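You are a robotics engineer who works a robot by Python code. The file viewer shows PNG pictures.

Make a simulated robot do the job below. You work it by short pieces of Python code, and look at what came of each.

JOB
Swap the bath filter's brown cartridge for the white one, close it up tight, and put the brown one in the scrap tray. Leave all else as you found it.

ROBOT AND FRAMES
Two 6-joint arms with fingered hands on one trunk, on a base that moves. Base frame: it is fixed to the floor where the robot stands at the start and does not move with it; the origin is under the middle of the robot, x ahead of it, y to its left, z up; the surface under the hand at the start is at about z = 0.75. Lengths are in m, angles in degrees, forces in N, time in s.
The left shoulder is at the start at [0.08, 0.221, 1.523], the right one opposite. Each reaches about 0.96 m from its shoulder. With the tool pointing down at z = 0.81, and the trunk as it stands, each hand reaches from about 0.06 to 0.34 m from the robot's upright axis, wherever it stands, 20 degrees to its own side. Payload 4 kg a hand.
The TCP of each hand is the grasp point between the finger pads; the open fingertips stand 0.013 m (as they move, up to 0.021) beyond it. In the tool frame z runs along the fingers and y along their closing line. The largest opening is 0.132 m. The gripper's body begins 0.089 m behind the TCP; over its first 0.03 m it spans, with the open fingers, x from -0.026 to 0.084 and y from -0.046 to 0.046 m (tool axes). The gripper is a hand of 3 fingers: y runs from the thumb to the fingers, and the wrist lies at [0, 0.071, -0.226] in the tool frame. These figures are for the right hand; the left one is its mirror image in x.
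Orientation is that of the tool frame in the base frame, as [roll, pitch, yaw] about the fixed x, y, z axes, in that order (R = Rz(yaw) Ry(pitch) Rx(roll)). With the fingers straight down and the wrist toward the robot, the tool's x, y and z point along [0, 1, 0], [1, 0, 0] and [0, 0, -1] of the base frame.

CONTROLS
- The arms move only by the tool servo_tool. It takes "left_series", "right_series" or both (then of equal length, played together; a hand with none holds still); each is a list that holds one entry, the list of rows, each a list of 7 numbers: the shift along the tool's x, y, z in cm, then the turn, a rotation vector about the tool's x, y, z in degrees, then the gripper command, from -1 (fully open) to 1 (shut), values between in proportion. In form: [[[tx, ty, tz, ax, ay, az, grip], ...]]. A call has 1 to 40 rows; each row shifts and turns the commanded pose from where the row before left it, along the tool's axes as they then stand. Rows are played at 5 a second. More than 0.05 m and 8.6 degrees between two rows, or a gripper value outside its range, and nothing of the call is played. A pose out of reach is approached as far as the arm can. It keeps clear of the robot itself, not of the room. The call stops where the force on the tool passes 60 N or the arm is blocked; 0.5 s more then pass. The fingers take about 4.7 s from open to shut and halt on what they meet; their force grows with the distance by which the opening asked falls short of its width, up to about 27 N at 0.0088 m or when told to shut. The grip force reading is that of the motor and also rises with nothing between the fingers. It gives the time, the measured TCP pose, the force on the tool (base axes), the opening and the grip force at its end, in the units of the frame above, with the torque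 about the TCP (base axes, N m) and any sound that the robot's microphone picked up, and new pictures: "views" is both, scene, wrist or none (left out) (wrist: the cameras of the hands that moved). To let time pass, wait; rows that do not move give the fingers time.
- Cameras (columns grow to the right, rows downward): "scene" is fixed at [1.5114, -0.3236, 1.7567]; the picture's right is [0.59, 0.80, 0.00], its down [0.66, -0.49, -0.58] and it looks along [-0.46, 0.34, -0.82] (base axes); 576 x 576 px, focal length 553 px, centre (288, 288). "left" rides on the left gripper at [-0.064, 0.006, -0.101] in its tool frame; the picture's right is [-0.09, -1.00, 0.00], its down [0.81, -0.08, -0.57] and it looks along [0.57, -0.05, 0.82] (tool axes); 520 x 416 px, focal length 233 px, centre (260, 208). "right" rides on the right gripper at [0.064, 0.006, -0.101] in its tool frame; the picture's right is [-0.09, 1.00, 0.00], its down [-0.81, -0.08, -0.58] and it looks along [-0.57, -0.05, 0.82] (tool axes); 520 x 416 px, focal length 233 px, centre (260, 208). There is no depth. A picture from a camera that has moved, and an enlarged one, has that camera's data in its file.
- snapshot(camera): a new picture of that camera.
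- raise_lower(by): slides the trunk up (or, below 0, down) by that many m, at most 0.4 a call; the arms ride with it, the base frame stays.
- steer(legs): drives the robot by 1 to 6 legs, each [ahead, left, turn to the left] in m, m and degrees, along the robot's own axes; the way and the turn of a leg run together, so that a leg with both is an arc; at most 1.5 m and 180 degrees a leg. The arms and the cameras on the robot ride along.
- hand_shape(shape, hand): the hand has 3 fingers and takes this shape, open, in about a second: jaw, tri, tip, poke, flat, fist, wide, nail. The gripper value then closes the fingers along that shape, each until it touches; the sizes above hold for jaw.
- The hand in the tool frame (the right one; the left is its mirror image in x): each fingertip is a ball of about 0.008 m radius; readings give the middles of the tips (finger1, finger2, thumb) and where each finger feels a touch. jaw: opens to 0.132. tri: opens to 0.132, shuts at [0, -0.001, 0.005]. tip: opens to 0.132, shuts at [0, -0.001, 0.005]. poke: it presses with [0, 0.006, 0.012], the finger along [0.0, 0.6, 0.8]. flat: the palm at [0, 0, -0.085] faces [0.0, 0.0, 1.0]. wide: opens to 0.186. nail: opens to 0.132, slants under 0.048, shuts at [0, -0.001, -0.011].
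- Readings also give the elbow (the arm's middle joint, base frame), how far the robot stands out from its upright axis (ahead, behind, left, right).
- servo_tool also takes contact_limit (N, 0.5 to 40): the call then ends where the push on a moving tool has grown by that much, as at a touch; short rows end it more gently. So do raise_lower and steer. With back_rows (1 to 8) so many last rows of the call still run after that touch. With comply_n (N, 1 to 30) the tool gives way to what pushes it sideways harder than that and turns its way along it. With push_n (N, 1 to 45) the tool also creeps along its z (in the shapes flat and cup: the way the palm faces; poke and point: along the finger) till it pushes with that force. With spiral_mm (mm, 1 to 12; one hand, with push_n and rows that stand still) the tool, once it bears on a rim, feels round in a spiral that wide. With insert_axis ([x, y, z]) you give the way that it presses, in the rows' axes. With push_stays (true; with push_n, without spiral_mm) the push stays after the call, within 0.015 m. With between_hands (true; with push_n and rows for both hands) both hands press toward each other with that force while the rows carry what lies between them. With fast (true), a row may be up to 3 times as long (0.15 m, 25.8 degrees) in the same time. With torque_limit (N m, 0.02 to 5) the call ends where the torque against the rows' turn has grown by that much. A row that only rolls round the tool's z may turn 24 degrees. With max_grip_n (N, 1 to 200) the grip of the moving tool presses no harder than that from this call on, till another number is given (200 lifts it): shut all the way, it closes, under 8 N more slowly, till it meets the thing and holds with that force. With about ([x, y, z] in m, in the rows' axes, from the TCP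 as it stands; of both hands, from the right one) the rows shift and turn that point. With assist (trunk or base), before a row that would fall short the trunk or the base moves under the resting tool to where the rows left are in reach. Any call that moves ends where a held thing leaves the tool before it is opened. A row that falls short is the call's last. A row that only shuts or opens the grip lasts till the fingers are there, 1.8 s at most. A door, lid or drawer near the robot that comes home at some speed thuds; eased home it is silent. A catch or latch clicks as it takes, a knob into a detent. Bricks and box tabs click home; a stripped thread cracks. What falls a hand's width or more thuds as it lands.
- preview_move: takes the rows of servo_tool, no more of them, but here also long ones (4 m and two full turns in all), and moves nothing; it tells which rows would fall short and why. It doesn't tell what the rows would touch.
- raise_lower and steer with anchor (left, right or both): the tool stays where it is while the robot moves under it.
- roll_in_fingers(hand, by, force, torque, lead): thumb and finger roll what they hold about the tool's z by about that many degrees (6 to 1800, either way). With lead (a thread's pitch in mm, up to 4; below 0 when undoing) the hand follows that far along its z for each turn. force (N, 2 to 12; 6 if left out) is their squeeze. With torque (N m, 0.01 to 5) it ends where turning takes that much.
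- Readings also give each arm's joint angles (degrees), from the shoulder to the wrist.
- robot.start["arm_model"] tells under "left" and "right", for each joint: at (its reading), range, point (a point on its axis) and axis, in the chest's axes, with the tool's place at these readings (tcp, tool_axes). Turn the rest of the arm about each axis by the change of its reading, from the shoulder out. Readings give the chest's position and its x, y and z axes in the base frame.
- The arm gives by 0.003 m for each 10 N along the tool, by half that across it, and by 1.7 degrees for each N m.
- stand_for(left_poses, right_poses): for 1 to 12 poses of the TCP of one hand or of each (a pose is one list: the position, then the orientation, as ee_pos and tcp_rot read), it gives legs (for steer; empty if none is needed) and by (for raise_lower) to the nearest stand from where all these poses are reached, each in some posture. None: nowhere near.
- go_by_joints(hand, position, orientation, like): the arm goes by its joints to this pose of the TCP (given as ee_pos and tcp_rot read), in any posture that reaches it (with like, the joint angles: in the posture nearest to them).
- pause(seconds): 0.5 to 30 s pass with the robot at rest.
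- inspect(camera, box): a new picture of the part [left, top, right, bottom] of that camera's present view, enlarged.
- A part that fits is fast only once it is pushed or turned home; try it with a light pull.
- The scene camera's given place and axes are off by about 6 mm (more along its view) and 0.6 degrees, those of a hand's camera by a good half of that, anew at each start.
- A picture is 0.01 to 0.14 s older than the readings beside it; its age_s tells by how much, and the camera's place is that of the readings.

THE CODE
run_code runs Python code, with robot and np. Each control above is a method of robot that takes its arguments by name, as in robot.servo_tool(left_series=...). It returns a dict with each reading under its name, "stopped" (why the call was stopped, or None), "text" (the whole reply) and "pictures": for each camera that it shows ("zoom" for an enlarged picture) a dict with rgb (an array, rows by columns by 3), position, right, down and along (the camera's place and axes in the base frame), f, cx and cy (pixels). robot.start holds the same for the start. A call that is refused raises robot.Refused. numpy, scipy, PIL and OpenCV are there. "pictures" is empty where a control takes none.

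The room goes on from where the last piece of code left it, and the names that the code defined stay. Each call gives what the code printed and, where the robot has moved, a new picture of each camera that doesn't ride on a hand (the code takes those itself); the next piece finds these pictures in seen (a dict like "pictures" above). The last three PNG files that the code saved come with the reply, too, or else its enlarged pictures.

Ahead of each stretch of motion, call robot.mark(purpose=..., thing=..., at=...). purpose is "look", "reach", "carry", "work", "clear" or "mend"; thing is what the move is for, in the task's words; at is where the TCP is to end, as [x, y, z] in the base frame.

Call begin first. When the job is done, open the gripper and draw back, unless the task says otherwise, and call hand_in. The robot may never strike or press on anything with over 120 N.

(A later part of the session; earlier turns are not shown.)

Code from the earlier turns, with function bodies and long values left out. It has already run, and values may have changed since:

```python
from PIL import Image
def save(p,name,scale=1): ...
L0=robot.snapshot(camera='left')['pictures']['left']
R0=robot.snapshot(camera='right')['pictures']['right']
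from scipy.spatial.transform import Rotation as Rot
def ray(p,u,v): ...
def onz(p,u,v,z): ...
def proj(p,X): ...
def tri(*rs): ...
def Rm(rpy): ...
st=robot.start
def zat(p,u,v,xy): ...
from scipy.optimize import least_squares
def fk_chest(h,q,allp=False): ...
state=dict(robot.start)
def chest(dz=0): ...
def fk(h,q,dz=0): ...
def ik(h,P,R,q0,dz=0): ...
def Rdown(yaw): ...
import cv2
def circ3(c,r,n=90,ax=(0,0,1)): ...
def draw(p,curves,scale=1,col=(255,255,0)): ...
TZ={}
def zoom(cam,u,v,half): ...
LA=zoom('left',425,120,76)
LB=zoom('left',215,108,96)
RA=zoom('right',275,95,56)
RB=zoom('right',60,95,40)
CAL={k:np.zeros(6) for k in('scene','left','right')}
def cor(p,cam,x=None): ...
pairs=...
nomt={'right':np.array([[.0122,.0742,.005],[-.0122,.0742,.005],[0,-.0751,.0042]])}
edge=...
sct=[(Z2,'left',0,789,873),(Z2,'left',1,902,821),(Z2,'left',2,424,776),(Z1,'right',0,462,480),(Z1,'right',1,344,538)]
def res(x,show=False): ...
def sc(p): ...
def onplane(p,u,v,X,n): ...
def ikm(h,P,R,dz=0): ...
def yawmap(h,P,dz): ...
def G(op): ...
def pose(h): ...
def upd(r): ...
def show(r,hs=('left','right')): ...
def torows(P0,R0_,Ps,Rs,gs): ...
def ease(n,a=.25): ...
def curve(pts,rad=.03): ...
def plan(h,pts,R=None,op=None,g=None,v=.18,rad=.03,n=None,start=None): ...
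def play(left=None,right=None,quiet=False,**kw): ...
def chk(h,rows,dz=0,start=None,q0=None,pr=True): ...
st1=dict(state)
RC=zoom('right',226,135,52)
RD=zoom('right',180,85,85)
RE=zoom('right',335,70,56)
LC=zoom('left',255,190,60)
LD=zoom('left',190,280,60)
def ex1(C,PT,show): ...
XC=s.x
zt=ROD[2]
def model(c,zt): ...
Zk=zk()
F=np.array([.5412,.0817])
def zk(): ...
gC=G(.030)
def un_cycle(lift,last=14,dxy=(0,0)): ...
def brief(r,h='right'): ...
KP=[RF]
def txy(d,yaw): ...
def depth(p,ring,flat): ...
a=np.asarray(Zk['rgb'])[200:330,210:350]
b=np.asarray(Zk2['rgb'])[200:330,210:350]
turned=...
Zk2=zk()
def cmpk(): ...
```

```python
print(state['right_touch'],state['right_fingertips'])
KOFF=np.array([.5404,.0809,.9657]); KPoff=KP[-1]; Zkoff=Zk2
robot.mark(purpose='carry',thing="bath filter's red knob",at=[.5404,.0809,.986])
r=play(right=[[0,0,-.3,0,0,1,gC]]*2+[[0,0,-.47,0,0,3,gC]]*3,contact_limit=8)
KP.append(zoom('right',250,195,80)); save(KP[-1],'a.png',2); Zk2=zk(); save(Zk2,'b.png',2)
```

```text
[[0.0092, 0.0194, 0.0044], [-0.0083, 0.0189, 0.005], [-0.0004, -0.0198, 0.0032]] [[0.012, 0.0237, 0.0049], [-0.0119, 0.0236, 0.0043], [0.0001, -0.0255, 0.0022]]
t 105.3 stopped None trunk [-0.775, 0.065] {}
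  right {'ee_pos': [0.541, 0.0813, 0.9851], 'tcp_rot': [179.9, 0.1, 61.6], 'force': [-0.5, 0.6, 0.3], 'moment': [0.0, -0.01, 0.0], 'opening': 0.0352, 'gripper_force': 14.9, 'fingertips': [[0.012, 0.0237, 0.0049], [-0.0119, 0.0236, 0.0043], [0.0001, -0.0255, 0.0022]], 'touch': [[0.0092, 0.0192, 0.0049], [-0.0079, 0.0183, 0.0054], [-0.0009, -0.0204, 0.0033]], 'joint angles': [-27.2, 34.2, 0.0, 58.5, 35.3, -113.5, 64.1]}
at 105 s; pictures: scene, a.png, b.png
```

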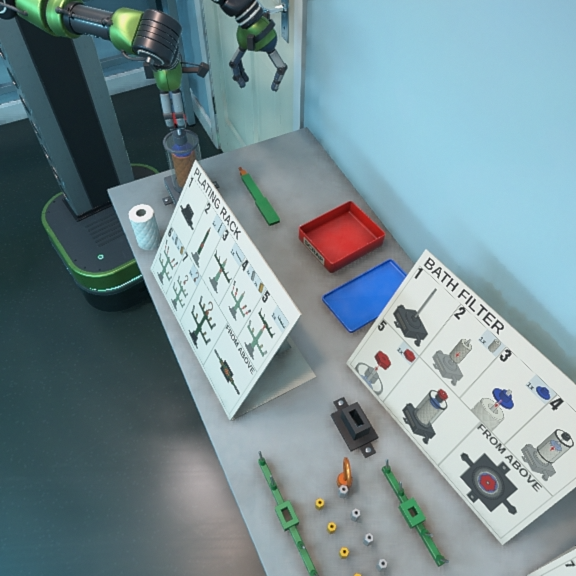

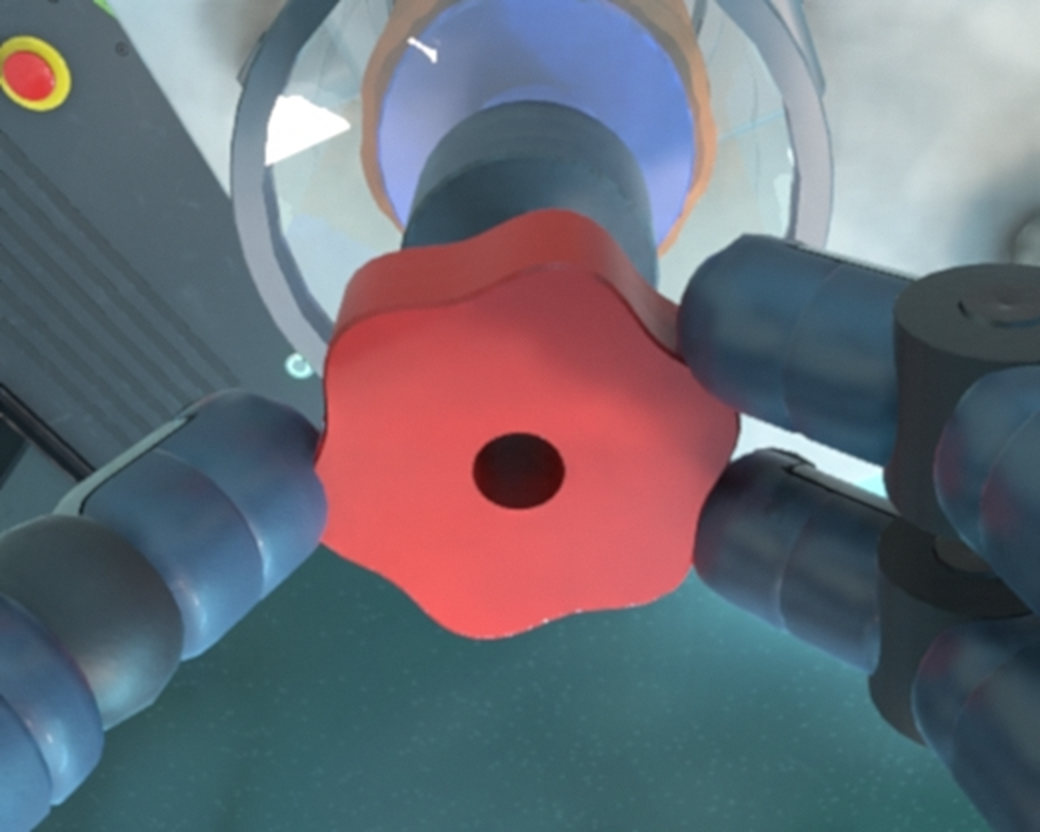

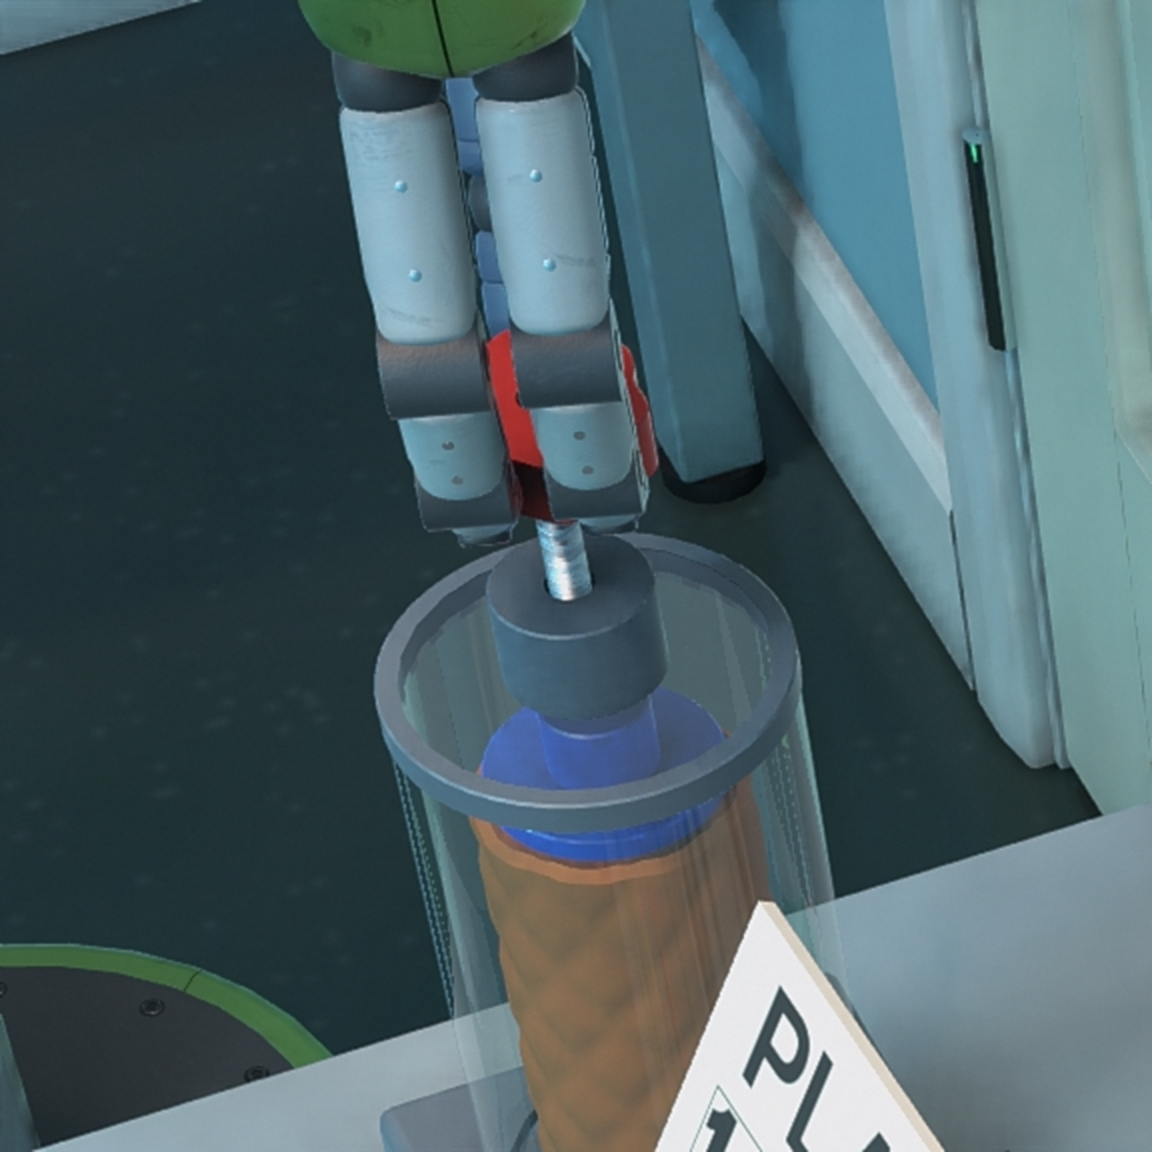

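```python
print('hub top',zat(sc(Zk2),570/2,585/2,F)[0])
cmd={'right':(np.array([.5405,.0810,.9856]),Rdown(61.4)),'left':(np.array([.5496,.2989,.9893]),Rdown(-54.9))}
def pose(h): return cmd[h][0].copy(),cmd[h][1].copy()
def meas(h): return np.array(state[h+'_ee_pos']),Rm(state[h+'_tcp_rot'])
_play=play
def go(left=None,right=None,**kw):
    r=_play(left=left,right=right,quiet=True,**kw)
    for h,rows in(('left',left),('right',right)):
        if not rows: continue
        p,R=cmd[h]
        for w in rows:
            p=p+R@np.array(w[:3])/100; R=R@Rot.from_rotvec(w[3:6],degrees=True).as_matrix()
        m,Q=meas(h); d=m-p; da=Rot.from_matrix(Q@R.T).as_rotvec(degrees=True)
        if r['stopped'] or np.linalg.norm(d)>.005 or np.linalg.norm(da)>1.5: print('  resync',h); p,R=m,Q
        cmd[h]=(p,R); print(h,'off mm',np.round(d*1000,1),np.round(da,1),end=' '); brief(r,h)
    return r
def pv(left=None,right=None):
    a={}
    if left and right:
        n=max(len(left),len(right)); left=left+[[0]*6+[left[-1][6]]]*(n-len(left)); right=right+[[0]*6+[right[-1][6]]]*(n-len(right))
    if left: a['left_series']=[left]
    if right: a['right_series']=[right]
    t=robot.preview_move(**a)['text']; ok='every row' in t
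    if not ok: print(t)
    return ok
F=np.array([.5410,.0815]); RL=Rdown(-55); ZH=.938
rr=plan('right',[[.535,.03,.997],[.50,-.33,.997]],Rdown(25),v=.22,rad=.04)
lr=[[0]*6+[G(.048)]]*2+plan('left',[[*F,.99],[*F,ZH]],RL,op=.048,v=.13,rad=.025)
assert pv(lr,rr)
robot.mark(purpose='reach',thing="bath filter's clear bowl (knob held aside)",at=[*F.tolist(),ZH])
r=go(left=lr,right=rr)
def zl(): return zoom('left',260,195,80)
LH0=zl(); Image.fromarray(draw(cor(LH0,'left'),[circ3([*F,.9435],.015),circ3([*F,zt],.003),circ3([*F,.921],.041)],2)).save('a.png'); Zk2=zk(); save(Zk2,'b.png',2)
```

```text
hub top [0.5411 0.0816 0.9422]
right hand would fall short: row 3, 4, 5, 6, 7, 8, 9, 10, 11 (row 3: joint 5 at its end (1 is at the shoulder); short by 0.035 m and 3.0 degrees; no clear posture reaches the last pose from here; it does with the base -0.141 m ahead and -0.141 to the left; it does with the tool turned by [-10.0, -28.0, 0.0] degrees about the base axes; with assist the robot looks for a place from which the rows are in reach)
left fingertips at the last pose, as now bent (base frame): [[0.502, 0.069, 0.934], [0.516, 0.05, 0.934], [0.572, 0.104, 0.935]]
right fingertips at the last pose, as now bent (base frame): [[0.523, -0.346, 0.991], [0.501, -0.356, 0.991], [0.491, -0.306, 0.993]]
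Traceback (most recent call last):
  File "code26", line 29, in <module>
    assert pv(lr,rr)
           ~~^^^^^^^
AssertionError
at 105 s; pictures: scene
```

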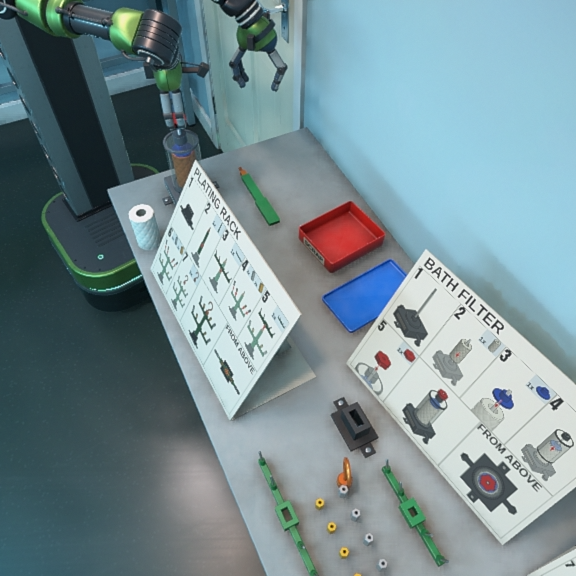

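```python
ZH=.9372
rr=plan('right',[[.54,.03,.99],[.51,-.33,.98]],Rdown(-20),v=.2,rad=.04)
lr=[[0]*6+[G(.048)]]*2+plan('left',[[*F,.99],[*F,ZH]],RL,op=.048,v=.125,rad=.025)
print(len(rr),len(lr),chk('right',rr,pr=False))
assert pv(lr,rr)
robot.mark(purpose='reach',thing="bath filter's clear bowl (knob held aside)",at=[*F.tolist(),ZH])
r=go(left=lr,right=rr)
def zl(): return zoom('left',260,195,80)
LH0=zl(); Image.fromarray(draw(cor(LH0,'left'),[circ3([*F,.9422],.015),circ3([*F,zt],.003),circ3([*F,.921],.041)],2)).save('a.png'); Zk2=zk(); save(Zk2,'b.png',2)
```

```text
14 16 4.384336720001782e-12
left off mm [-0.5  0.1  2.3] [ 0.1 -0.1  0.2] 109.6 None [0.5405, 0.0816, 0.9395] [-179.9, 0.0, -54.8] F [-0.3, -0.2, 0.0] None M [0.01, 0.01, -0.03] 0.049 0.1 []
right off mm [ 2.2 -0.2 -2.1] [-0.  -0.1  0.2] 109.6 None [0.5122, -0.3302, 0.9779] [-180.0, -0.1, -19.8] F [-0.5, 1.0, -0.7] None M [0.04, 0.04, 0.04] 0.0352 15.2 []
at 110 s; pictures: scene, a.png, b.png
```

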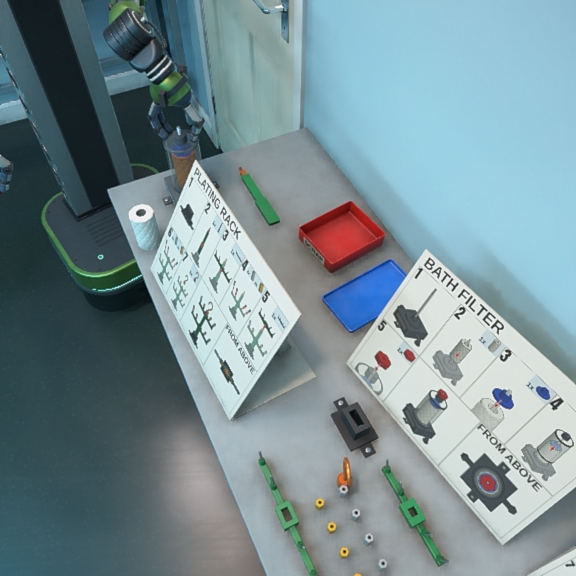

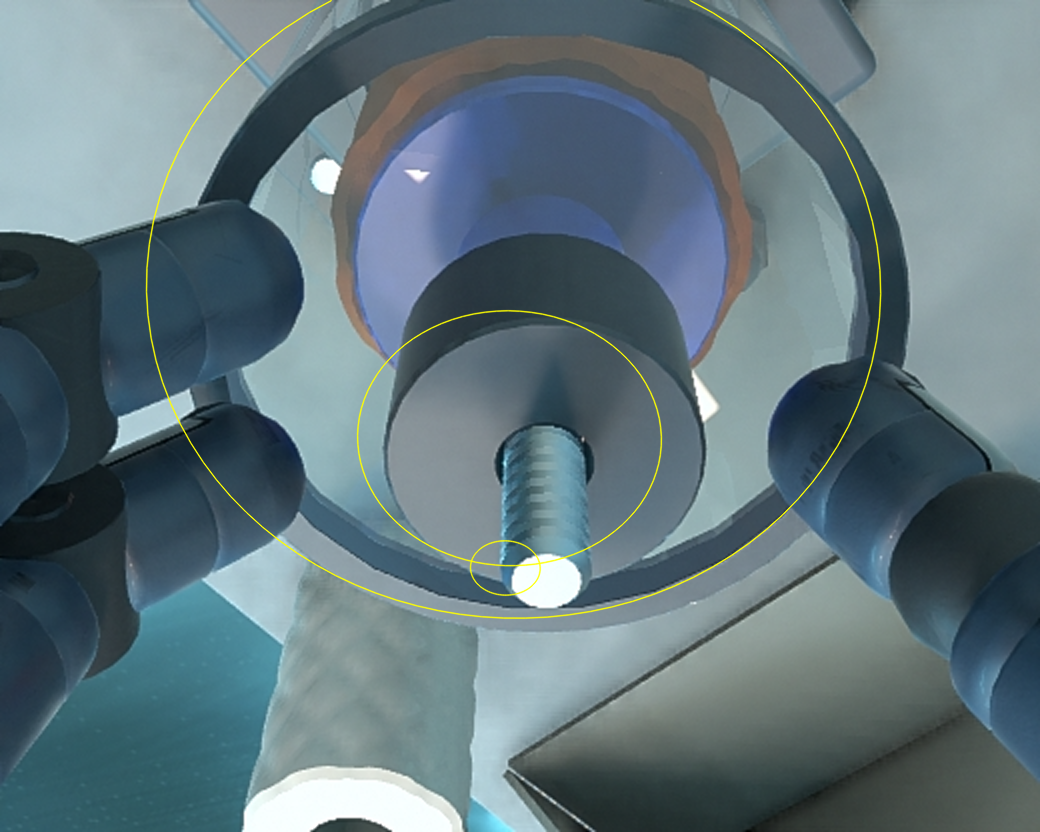

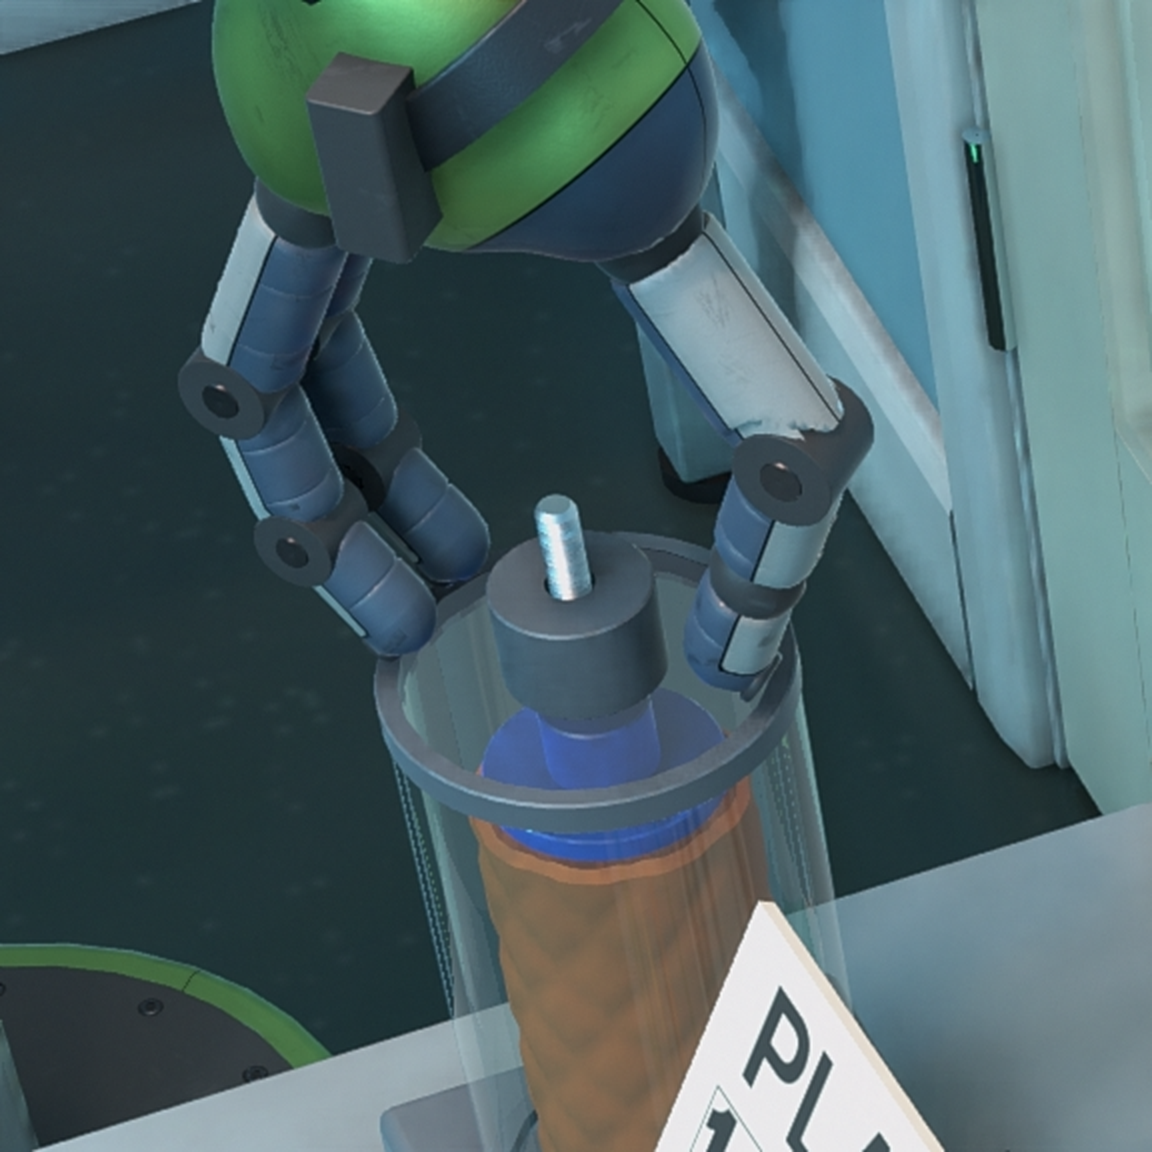

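```python
EXT={}
for h,p in(('left',L0),('right',R0)):
    P=np.array(st[h+'_ee_pos']);R=Rm(st[h+'_tcp_rot']); EXT[h]=[R.T@(p['position']-P),R.T@p['right'],R.T@p['down'],R.T@p['along']]
def camat(p,h,P=np.zeros(3),R=np.eye(3),x=None):
    q=dict(p); e=EXT[h]; q['position']=P+R@e[0]; q['right'],q['down'],q['along']=R@e[1],R@e[2],R@e[3]; return cor(q,h,x)
st3=dict(state)
VW={'l0':('left',st),'r0':('right',st),'l1':('left',st1),'r1':('right',st1),'l3':('left',st3)}
vof={id(LA):'l0',id(LB):'l0',id(RA):'r0',id(RB):'r0',id(LC):'l1',id(LD):'l1',id(RC):'r1',id(RD):'r1',id(RE):'r1',id(LH0):'l3'}
pairs['rod']+=[('left',LH0,546,581)]
pairs['hub']=[('scene',Zk2,570,585),('left',LH0,545,463)]
pairs['bo0']+=[('left',LH0,327,175)]
E2=[(h,TZ[h,k],nomt[h][k],u_,v_) for (h,k),es in edge.items() for u_,v_ in es]
def tipsat(op,h): return np.array([[.012,op/2+.0082,.0048],[-.012,op/2+.0082,.0048],[0,-op/2-.009,.004]])*([-1,1,1] if h=='left' else 1)
print(st3['left_fingertips'],tipsat(.048,'left'))
for k,es in enumerate([[(303,285),(285,232),(240,201)],[(305,475),(285,428),(240,404)],[(769,440),(790,390),(850,362)]]):
    E2+=[('left',LH0,tipsat(.048,'left')[k],a/2,b/2) for a,b in es]
for k,es in enumerate([[(187,270),(150,182),(90,155)],[(197,530),(165,455),(100,427)],[(951,505),(980,415)]]):
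    E2+=[('left',LC,tipsat(.06,'left')[k],a/2,b/2) for a,b in es]
SCT=[(p,h[0]+'0',nomt[h][k],a,b) for p,h,k,a,b in sct]+[(Zk2,'l3',tipsat(.048,'left')[k],a,b) for k,a,b in[(0,447,541),(1,395,613),(2,729,647)]]
def unpack(x):
    C={'scene':x[:6],'left':x[6:12],'right':x[12:18]}; PV={}
    for i,(k,(h,s_)) in enumerate(VW.items()):
        d=x[19+6*i:25+6*i]; PV[k]=(np.array(s_[h+'_ee_pos'])+d[:3]/1000,Rot.from_rotvec(d[3:],degrees=True).as_matrix()@Rm(s_[h+'_tcp_rot']))
    return C,PV
def res2(x,show=False):
    C,PV=unpack(x); rt=x[18]
    r=list(x[:6]/[5,5,9,.5,.5,.5])+list(x[6:12]/[3,3,5,.35,.35,.35])+list(x[12:18]/[3,3,5,.35,.35,.35])+[(rt-8.5)/.4]+list(x[19:]/np.tile([1,1,1,.12,.12,.12],len(VW)))
    PT={}
    for n_,ob in pairs.items():
        rs=[ray(cor(p,c,C[c]) if c=='scene' else camat(p,c,*PV[vof[id(p)]],C[c]),a/2,b/2) for c,p,a,b in ob]; X,e=tri(*rs); PT[n_]=X
        for o,d in rs: r+=list(np.cross(X-o,d)*1000/(.8 if n_[0] in 'tb' and n_[1]!='o' else .25))
        if show: print(n_,X,np.round(np.array(e)*1000,2))
    for g_ in(['s1','s2'],['t0','t1','t2','t3'],['b0','b1','b3'],['bo0','bo1']):
        zs=np.array([PT[n_][2] for n_ in g_]); r+=list((zs-zs.mean())*1000/.7)
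    r.append((PT['tc'][2]-0.75)*1000/2); r.append((PT['bc'][2]-PT['tc'][2]-.004)*1000/2)
    r+=list((PT['rod']-(PT['bo0']+PT['bo1'])/2)[:2]*1000/.3)+list((PT['rod']-PT['hub'])[:2]*1000/.2)
    ee=[]
    for h,p,T,a,b in E2:
        o,d=ray(camat(p,h,x=C[h]),a,b); ee.append(np.linalg.norm(np.cross(T-o,d))*1000-rt)
    r+=list(np.array(ee)/.4)
    if show: print(np.round(ee,1))
    for p,vn,T,a,b in SCT:
        o,d=ray(cor(p,'scene',C['scene']),a/2,b/2); e=np.cross(PV[vn][0]+PV[vn][1]@T-o,d)*1000; r+=list(e/.6)
        if show: print(vn,e)
    if show: return PT
    return np.array(r)
s=least_squares(res2,np.r_[XC,np.zeros(6*len(VW))]); print(s.x[:19],s.x[19:].reshape(-1,6),s.cost); PT=res2(s.x,True)
X2=s.x; CAL.update(unpack(X2)[0]); PV=unpack(X2)[1]
P,R=PV['l3']; print('left true',P,'hub in tool',R.T@(PT['hub']-P),'rod',R.T@(PT['rod']-P))
```

```text
[[-0.012, 0.0317, 0.005], [0.0121, 0.0325, 0.0053], [-0.0002, -0.0332, 0.0034]] [[-0.012   0.0322  0.0048]
 [ 0.012   0.0322  0.0048]
 [-0.     -0.033   0.004 ]]
[ 0.6002 -1.0784 -7.9199  0.3657 -0.1322 -0.1952  0.8537  0.6452 -2.6707
 -0.0261 -0.2569 -0.1094  4.542  -3.1697  8.4082  0.3586  0.1155  0.0989
  8.4598] [[ 0.8623 -0.7296 -0.3711 -0.0552 -0.0846  0.0697]
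 [ 0.2351  0.7906 -0.2617  0.0269 -0.0049 -0.013 ]
 [-0.4019  0.4485 -0.0498 -0.0326  0.0379 -0.002 ]
 [-0.3925 -0.1727  0.7468 -0.0242 -0.0031 -0.0492]
 [-0.3345 -0.3434 -0.4878  0.0304 -0.0034 -0.0085]] 46.298997794740814
s1 [0.6686 0.1933 0.7624] [0.17 0.29 0.51 0.34]
s2 [0.674  0.2224 0.7627] [0.33 0.34 0.3  0.29]
t0 [0.8257 0.2131 0.7902] [1.22 1.22]
t1 [0.9532 0.2101 0.7888] [0.47 0.47]
t2 [0.9579 0.3635 0.7899] [0.84 0.84]
t3 [0.8299 0.3668 0.7884] [0.02 0.02]
b0 [0.9984 0.1478 0.7603] [1.46 1.46]
b1 [1.1017 0.1429 0.7604] [0.56 0.56]
b3 [1.0085 0.3407 0.7614] [0.72 0.72]
w [ 0.622  -0.0805  0.8508] [0.1  0.01 0.09]
tc [ 0.4006 -0.0859  0.7513] [0.15 0.27 0.14]
bc [ 0.7008 -0.1199  0.7547] [0.14 0.14]
rod [0.5415 0.0812 0.9601] [0.13 0.14 0.08]
bo0 [0.5301 0.0179 0.7587] [0.1  0.05 0.06]
bo1 [0.5529 0.1445 0.7585] [0.14 0.19 0.28]
hub [0.5417 0.0811 0.9416] [0.04 0.04]
[-0.2 -0.5 -0.9 -0.4  0.4  0.3 -0.1 -0.   0.3  0.  -0.2 -0.6 -0.2  0.2
  0.3 -0.2 -0.1  0.3  0.  -0.1 -0.4  0.   0.2  0.2 -0.3 -0.2  0.1  0.3
  0.2 -0.5  0.2  0.4  0.3  0.4  0.7]
l0 [0.072  0.1929 0.0693]
l0 [-0.4749 -0.1498  0.3474]
l0 [0.0516 0.1537 0.0495]
r0 [-0.6504  0.0563  0.6587]
r0 [ 0.6961 -0.1673 -0.7289]
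l3 [-0.2118 -0.2023  0.1603]
l3 [ 0.4612  0.3666 -0.3854]
l3 [-0.3719 -0.3652  0.2377]
left true [0.5402 0.0813 0.939 ] hub in tool [ 0.001  -0.0012 -0.0026] rod [ 0.0008 -0.0011 -0.0211]
at 110 s; pictures: none, as the robot has not moved
```

```python
F=np.array([.5415,.0812]); zt=.9601
cmd['left']=(np.array([.5402,.0813,.9388]),RL)
def tcp_for(c,rad):
    off=((rad+.0085)-np.sqrt((rad+.0085)**2-.012**2))/2-.0004
    return np.array(c[:2])-RL[:2,1]*off
HB=np.array([*tcp_for(F,.015),.937]); print(HB)
robot.mark(purpose='reach',thing="bath filter's clear bowl",at=HB.tolist())
gB=G(.018)
r=go(left=plan('left',[HB],g=gB,n=2)+[[0]*6+[gB]]*3,max_grip_n=22); print(r['left_touch'],r['left_fingertips'])
LH1=zl(); save(LH1,'a.png',2)
robot.mark(purpose='carry',thing="bath filter's clear bowl",at=[HB[0],HB[1],1.13])
r=go(left=[[0,0,-.5,0,0,0,gB]]*3,contact_limit=15)
Zk2=robot.inspect(camera='scene',box=[125,100,245,220])['pictures']['zoom']; save(Zk2,'b.png',2)
```

```text
[0.5425 0.0819 0.937 ]
left off mm [-0.   0.1 -2. ] [ 0.  -0.   0.2] 110.6 None [0.5425, 0.082, 0.935] [-180.0, 0.0, -54.8] F [0.9, 0.2, -0.2] [-0.15, -0.47, 0.24] M [-0.05, 0.08, 0.0] 0.0272 22.1 []
[[-0.0091, 0.0137, 0.004], [0.0077, 0.0157, 0.0053], [0.0016, -0.0127, 0.0029]] [[-0.0123, 0.0186, 0.004], [0.0121, 0.0197, 0.0052], [0.0001, -0.0197, 0.0023]]
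left off mm [ 1.5 -0.4 -0.7] [ 0.1 -0.1  0.2] 111.7 None [0.544, 0.0815, 0.9513] [-179.9, 0.0, -54.8] F [-0.2, 0.2, -1.4] None M [0.02, 0.0, -0.01] 0.0263 21.9 []
at 112 s; pictures: scene, a.png, b.png
```

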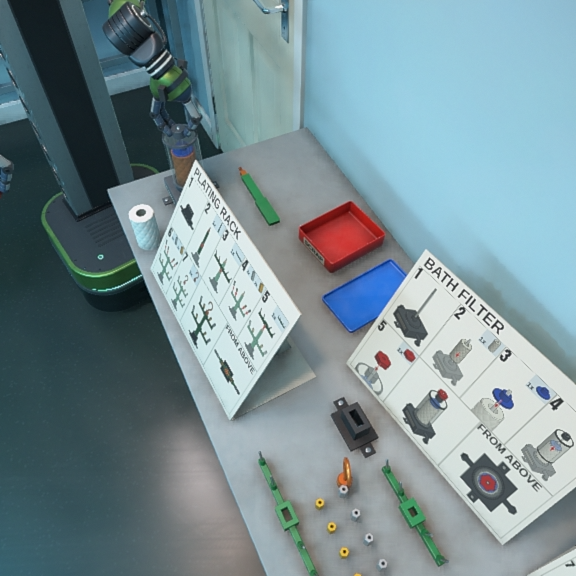

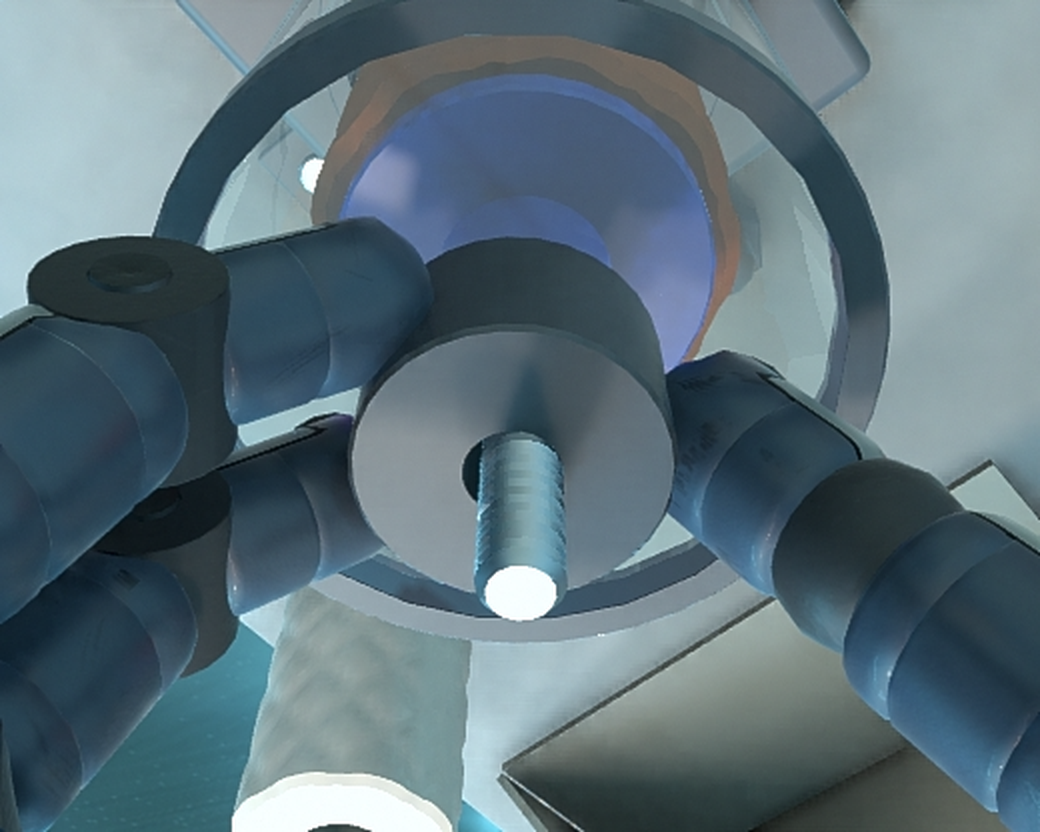

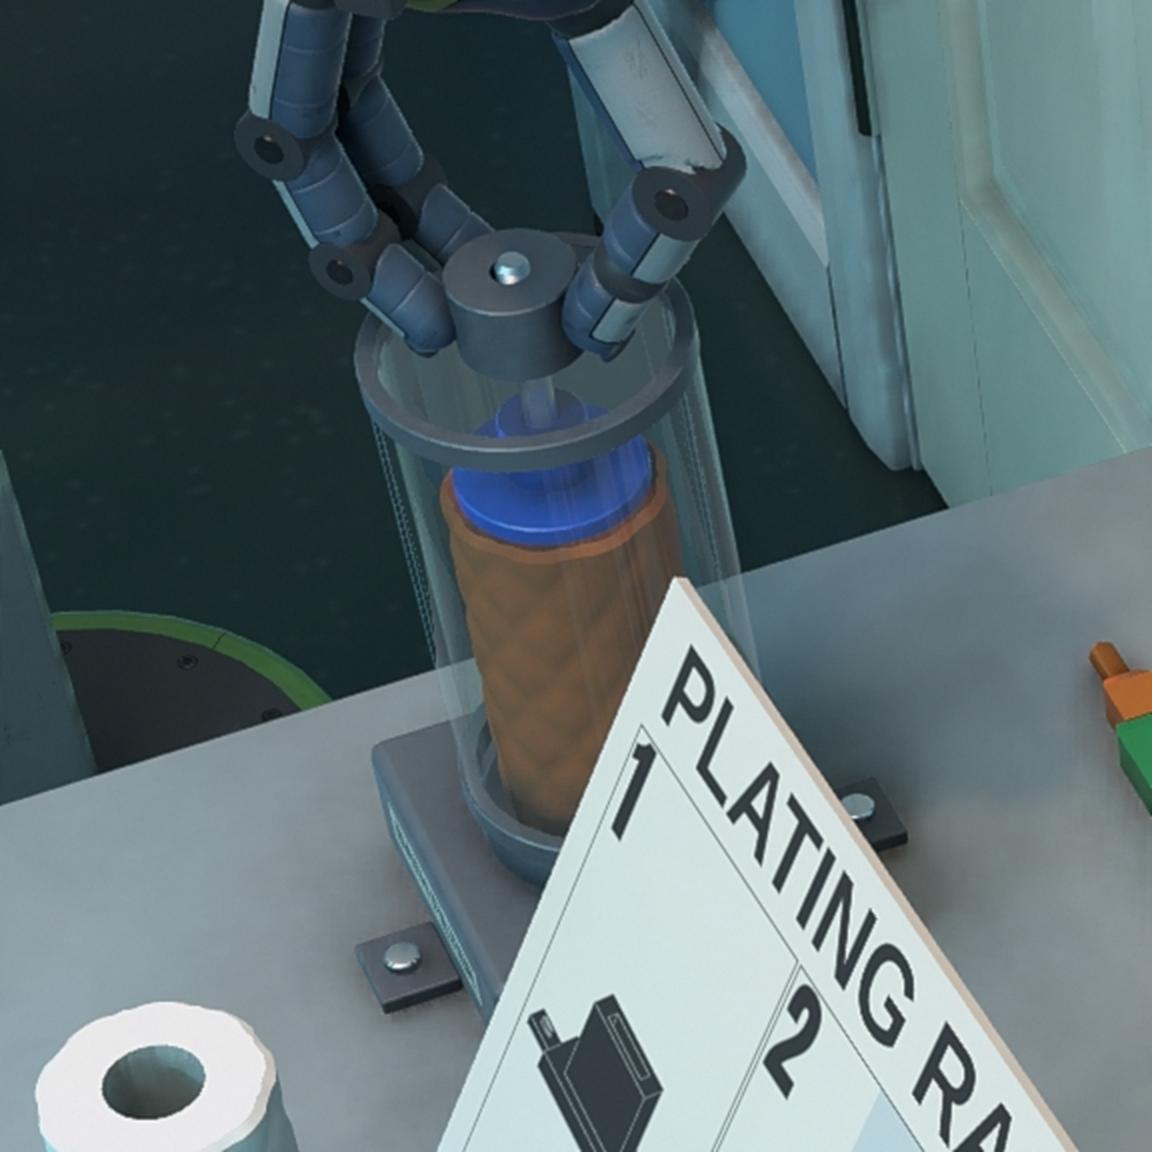

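```python
LH2=zl(); ZB15=Zk2
BP=np.array([.71,.33])
rows=plan('left',[[HB[0],HB[1],1.145],[.62,.20,1.145],[*BP,1.0],[*BP,.916]],v=.2,rad=[.022,.07,.05])
print(len(rows)); assert pv(rows+[[0,0,1,0,0,0,gB]]*2)
robot.mark(purpose='carry',thing="bath filter's clear bowl",at=[*BP.tolist(),.903])
r=go(left=rows)
if not r['stopped']: r=go(left=[[0,0,.3,0,0,0,gB]]*7,contact_limit=2.5)
save(zl(),'a.png',2); save(robot.inspect(camera='scene',box=[240,90,384,234])['pictures']['zoom'],'b.png',2); save(LH2,'c.png',2)
```

```text
21
left off mm [ 0.2 -0.3  0.5] [ 0.1 -0.1  0.2] 116.7 None [0.7102, 0.3297, 0.9165] [-179.9, 0.0, -54.8] F [0.1, 0.0, -2.7] None M [-0.01, -0.01, -0.02] 0.0251 21.8 []
  resync left
left off mm [1.5 1.  5.6] [ 0.  -0.   0.2] 118.7 stopped in row 7 (left hand): the force on the tool changed by as much as was asked; the commanded pose now lies on the row's line, as far along as the tool got [0.7115, 0.331, 0.9006] [-180.0, 0.0, -54.8] F [-0.1, -0.7, -0.6] None M [0.01, 0.01, -0.03] 0.0257 21.7 ["stopped in row 7 (left hand): the force on the tool changed by as much as was asked; the commanded pose now lies on the row's line, as far along as the tool got"]
at 119 s; pictures: scene, a.png, b.png, c.png
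```

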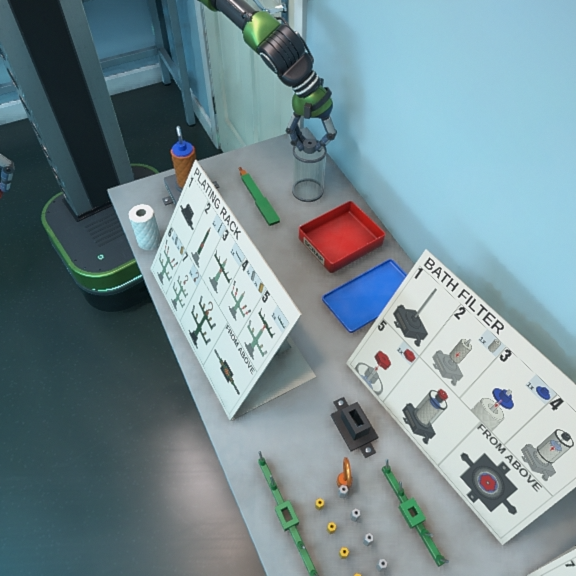

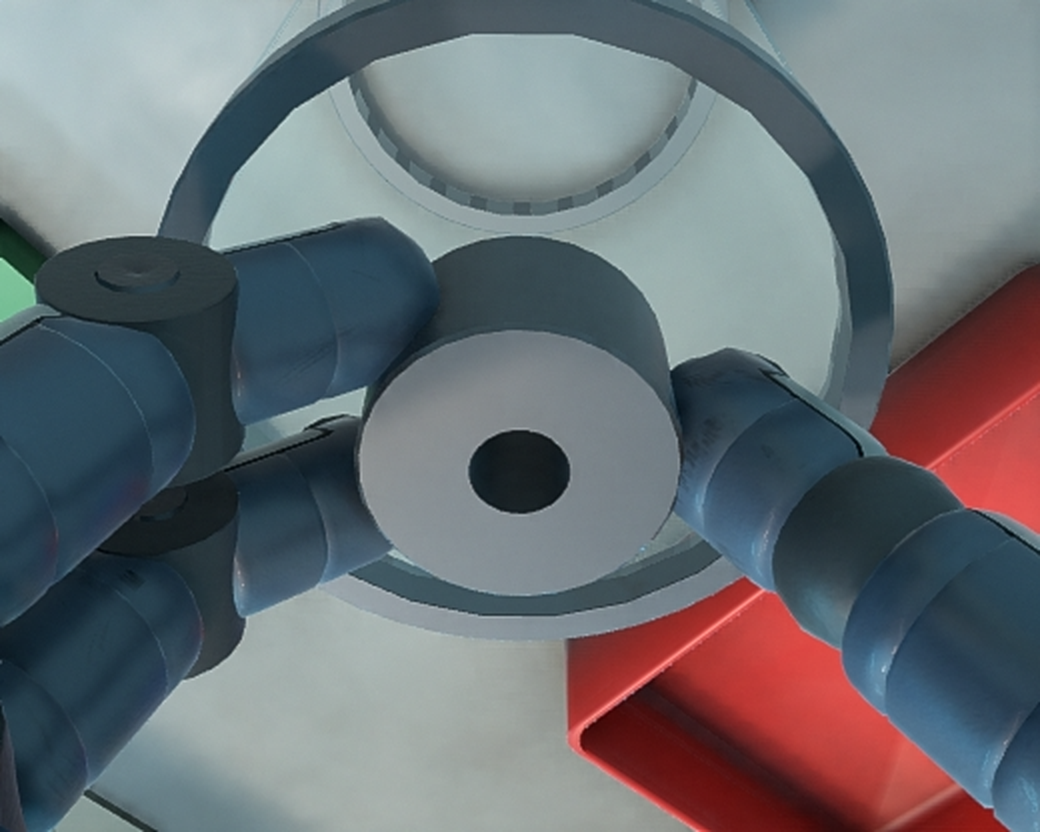

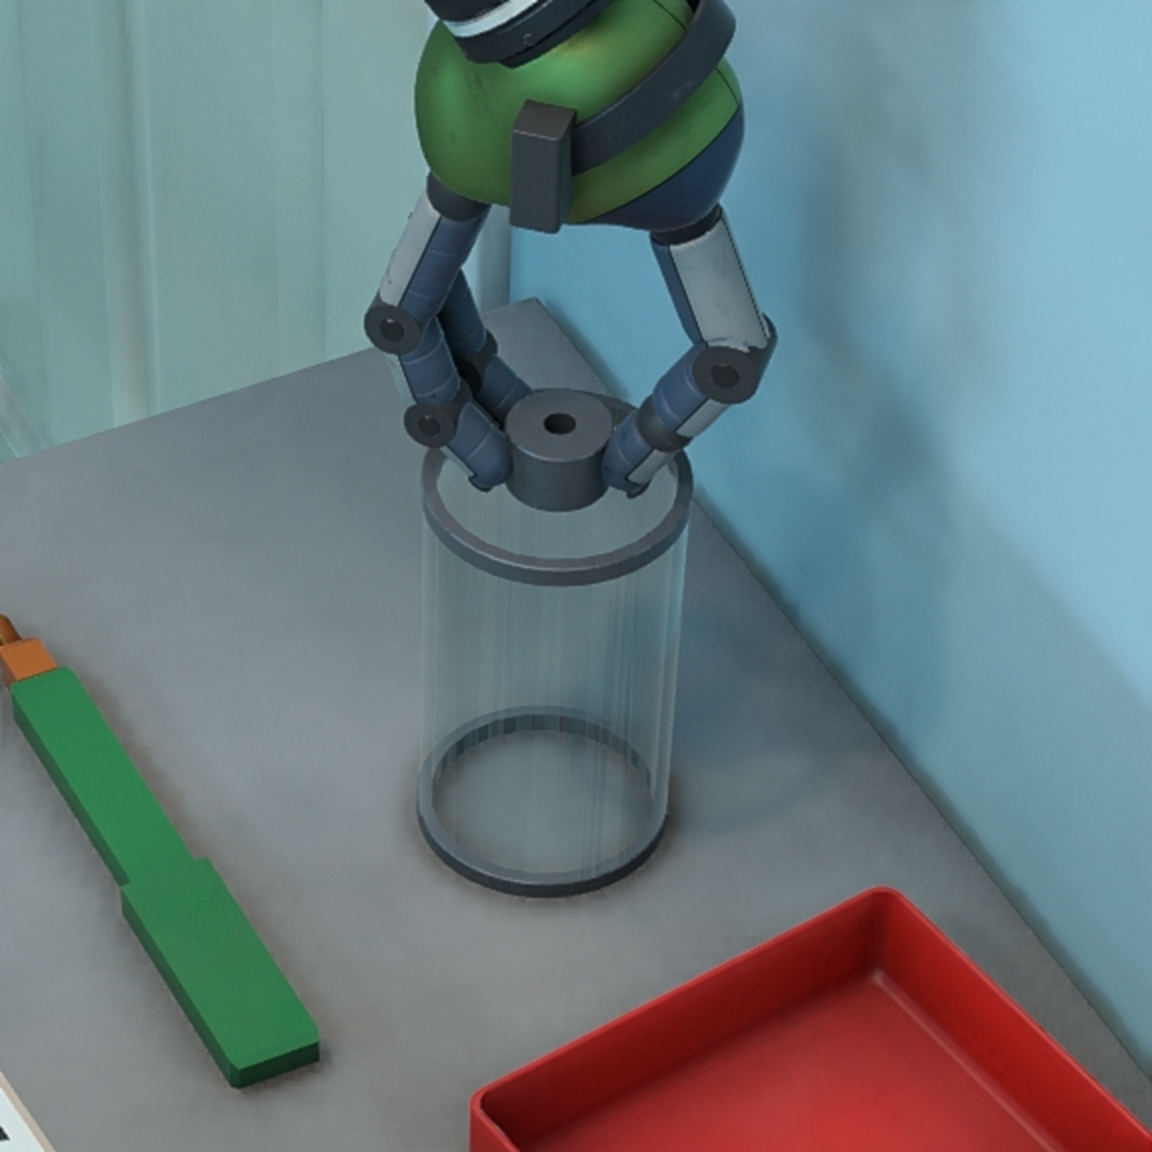

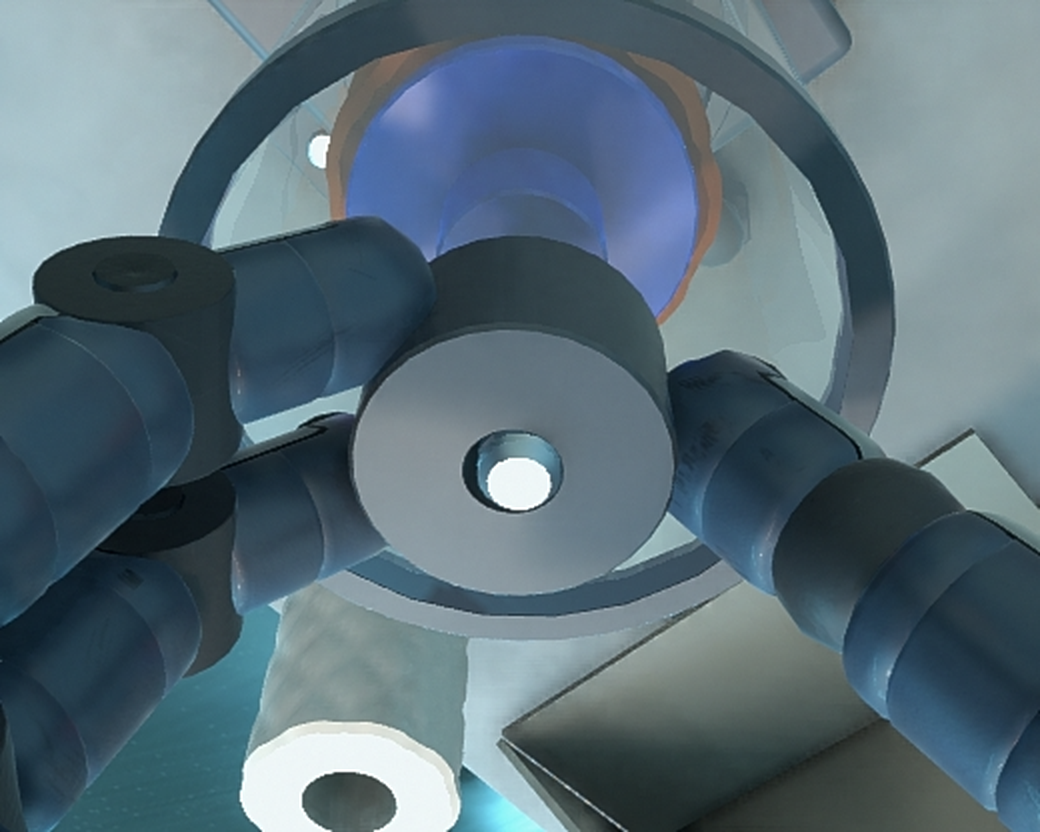

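```python
cmd['left']=(np.array([*BP,.9005]),RL); BPZ=.9005; LH3=zl()
def zf(): return robot.inspect(camera='scene',box=[135,115,231,211])['pictures']['zoom']
Zc=zf(); save(Zc,'a.png',2)
Image.fromarray(draw(sc(Zc),[circ3([*F,z_],r_) for z_,r_ in[(.912,.011),(.895,.011),(.895,.024),(.891,.024),(.891,.0275),(.791,.0275),(.791,.036)]],2)).save('b.png')
```

```text
at 119 s; pictures: a.png, b.png
```

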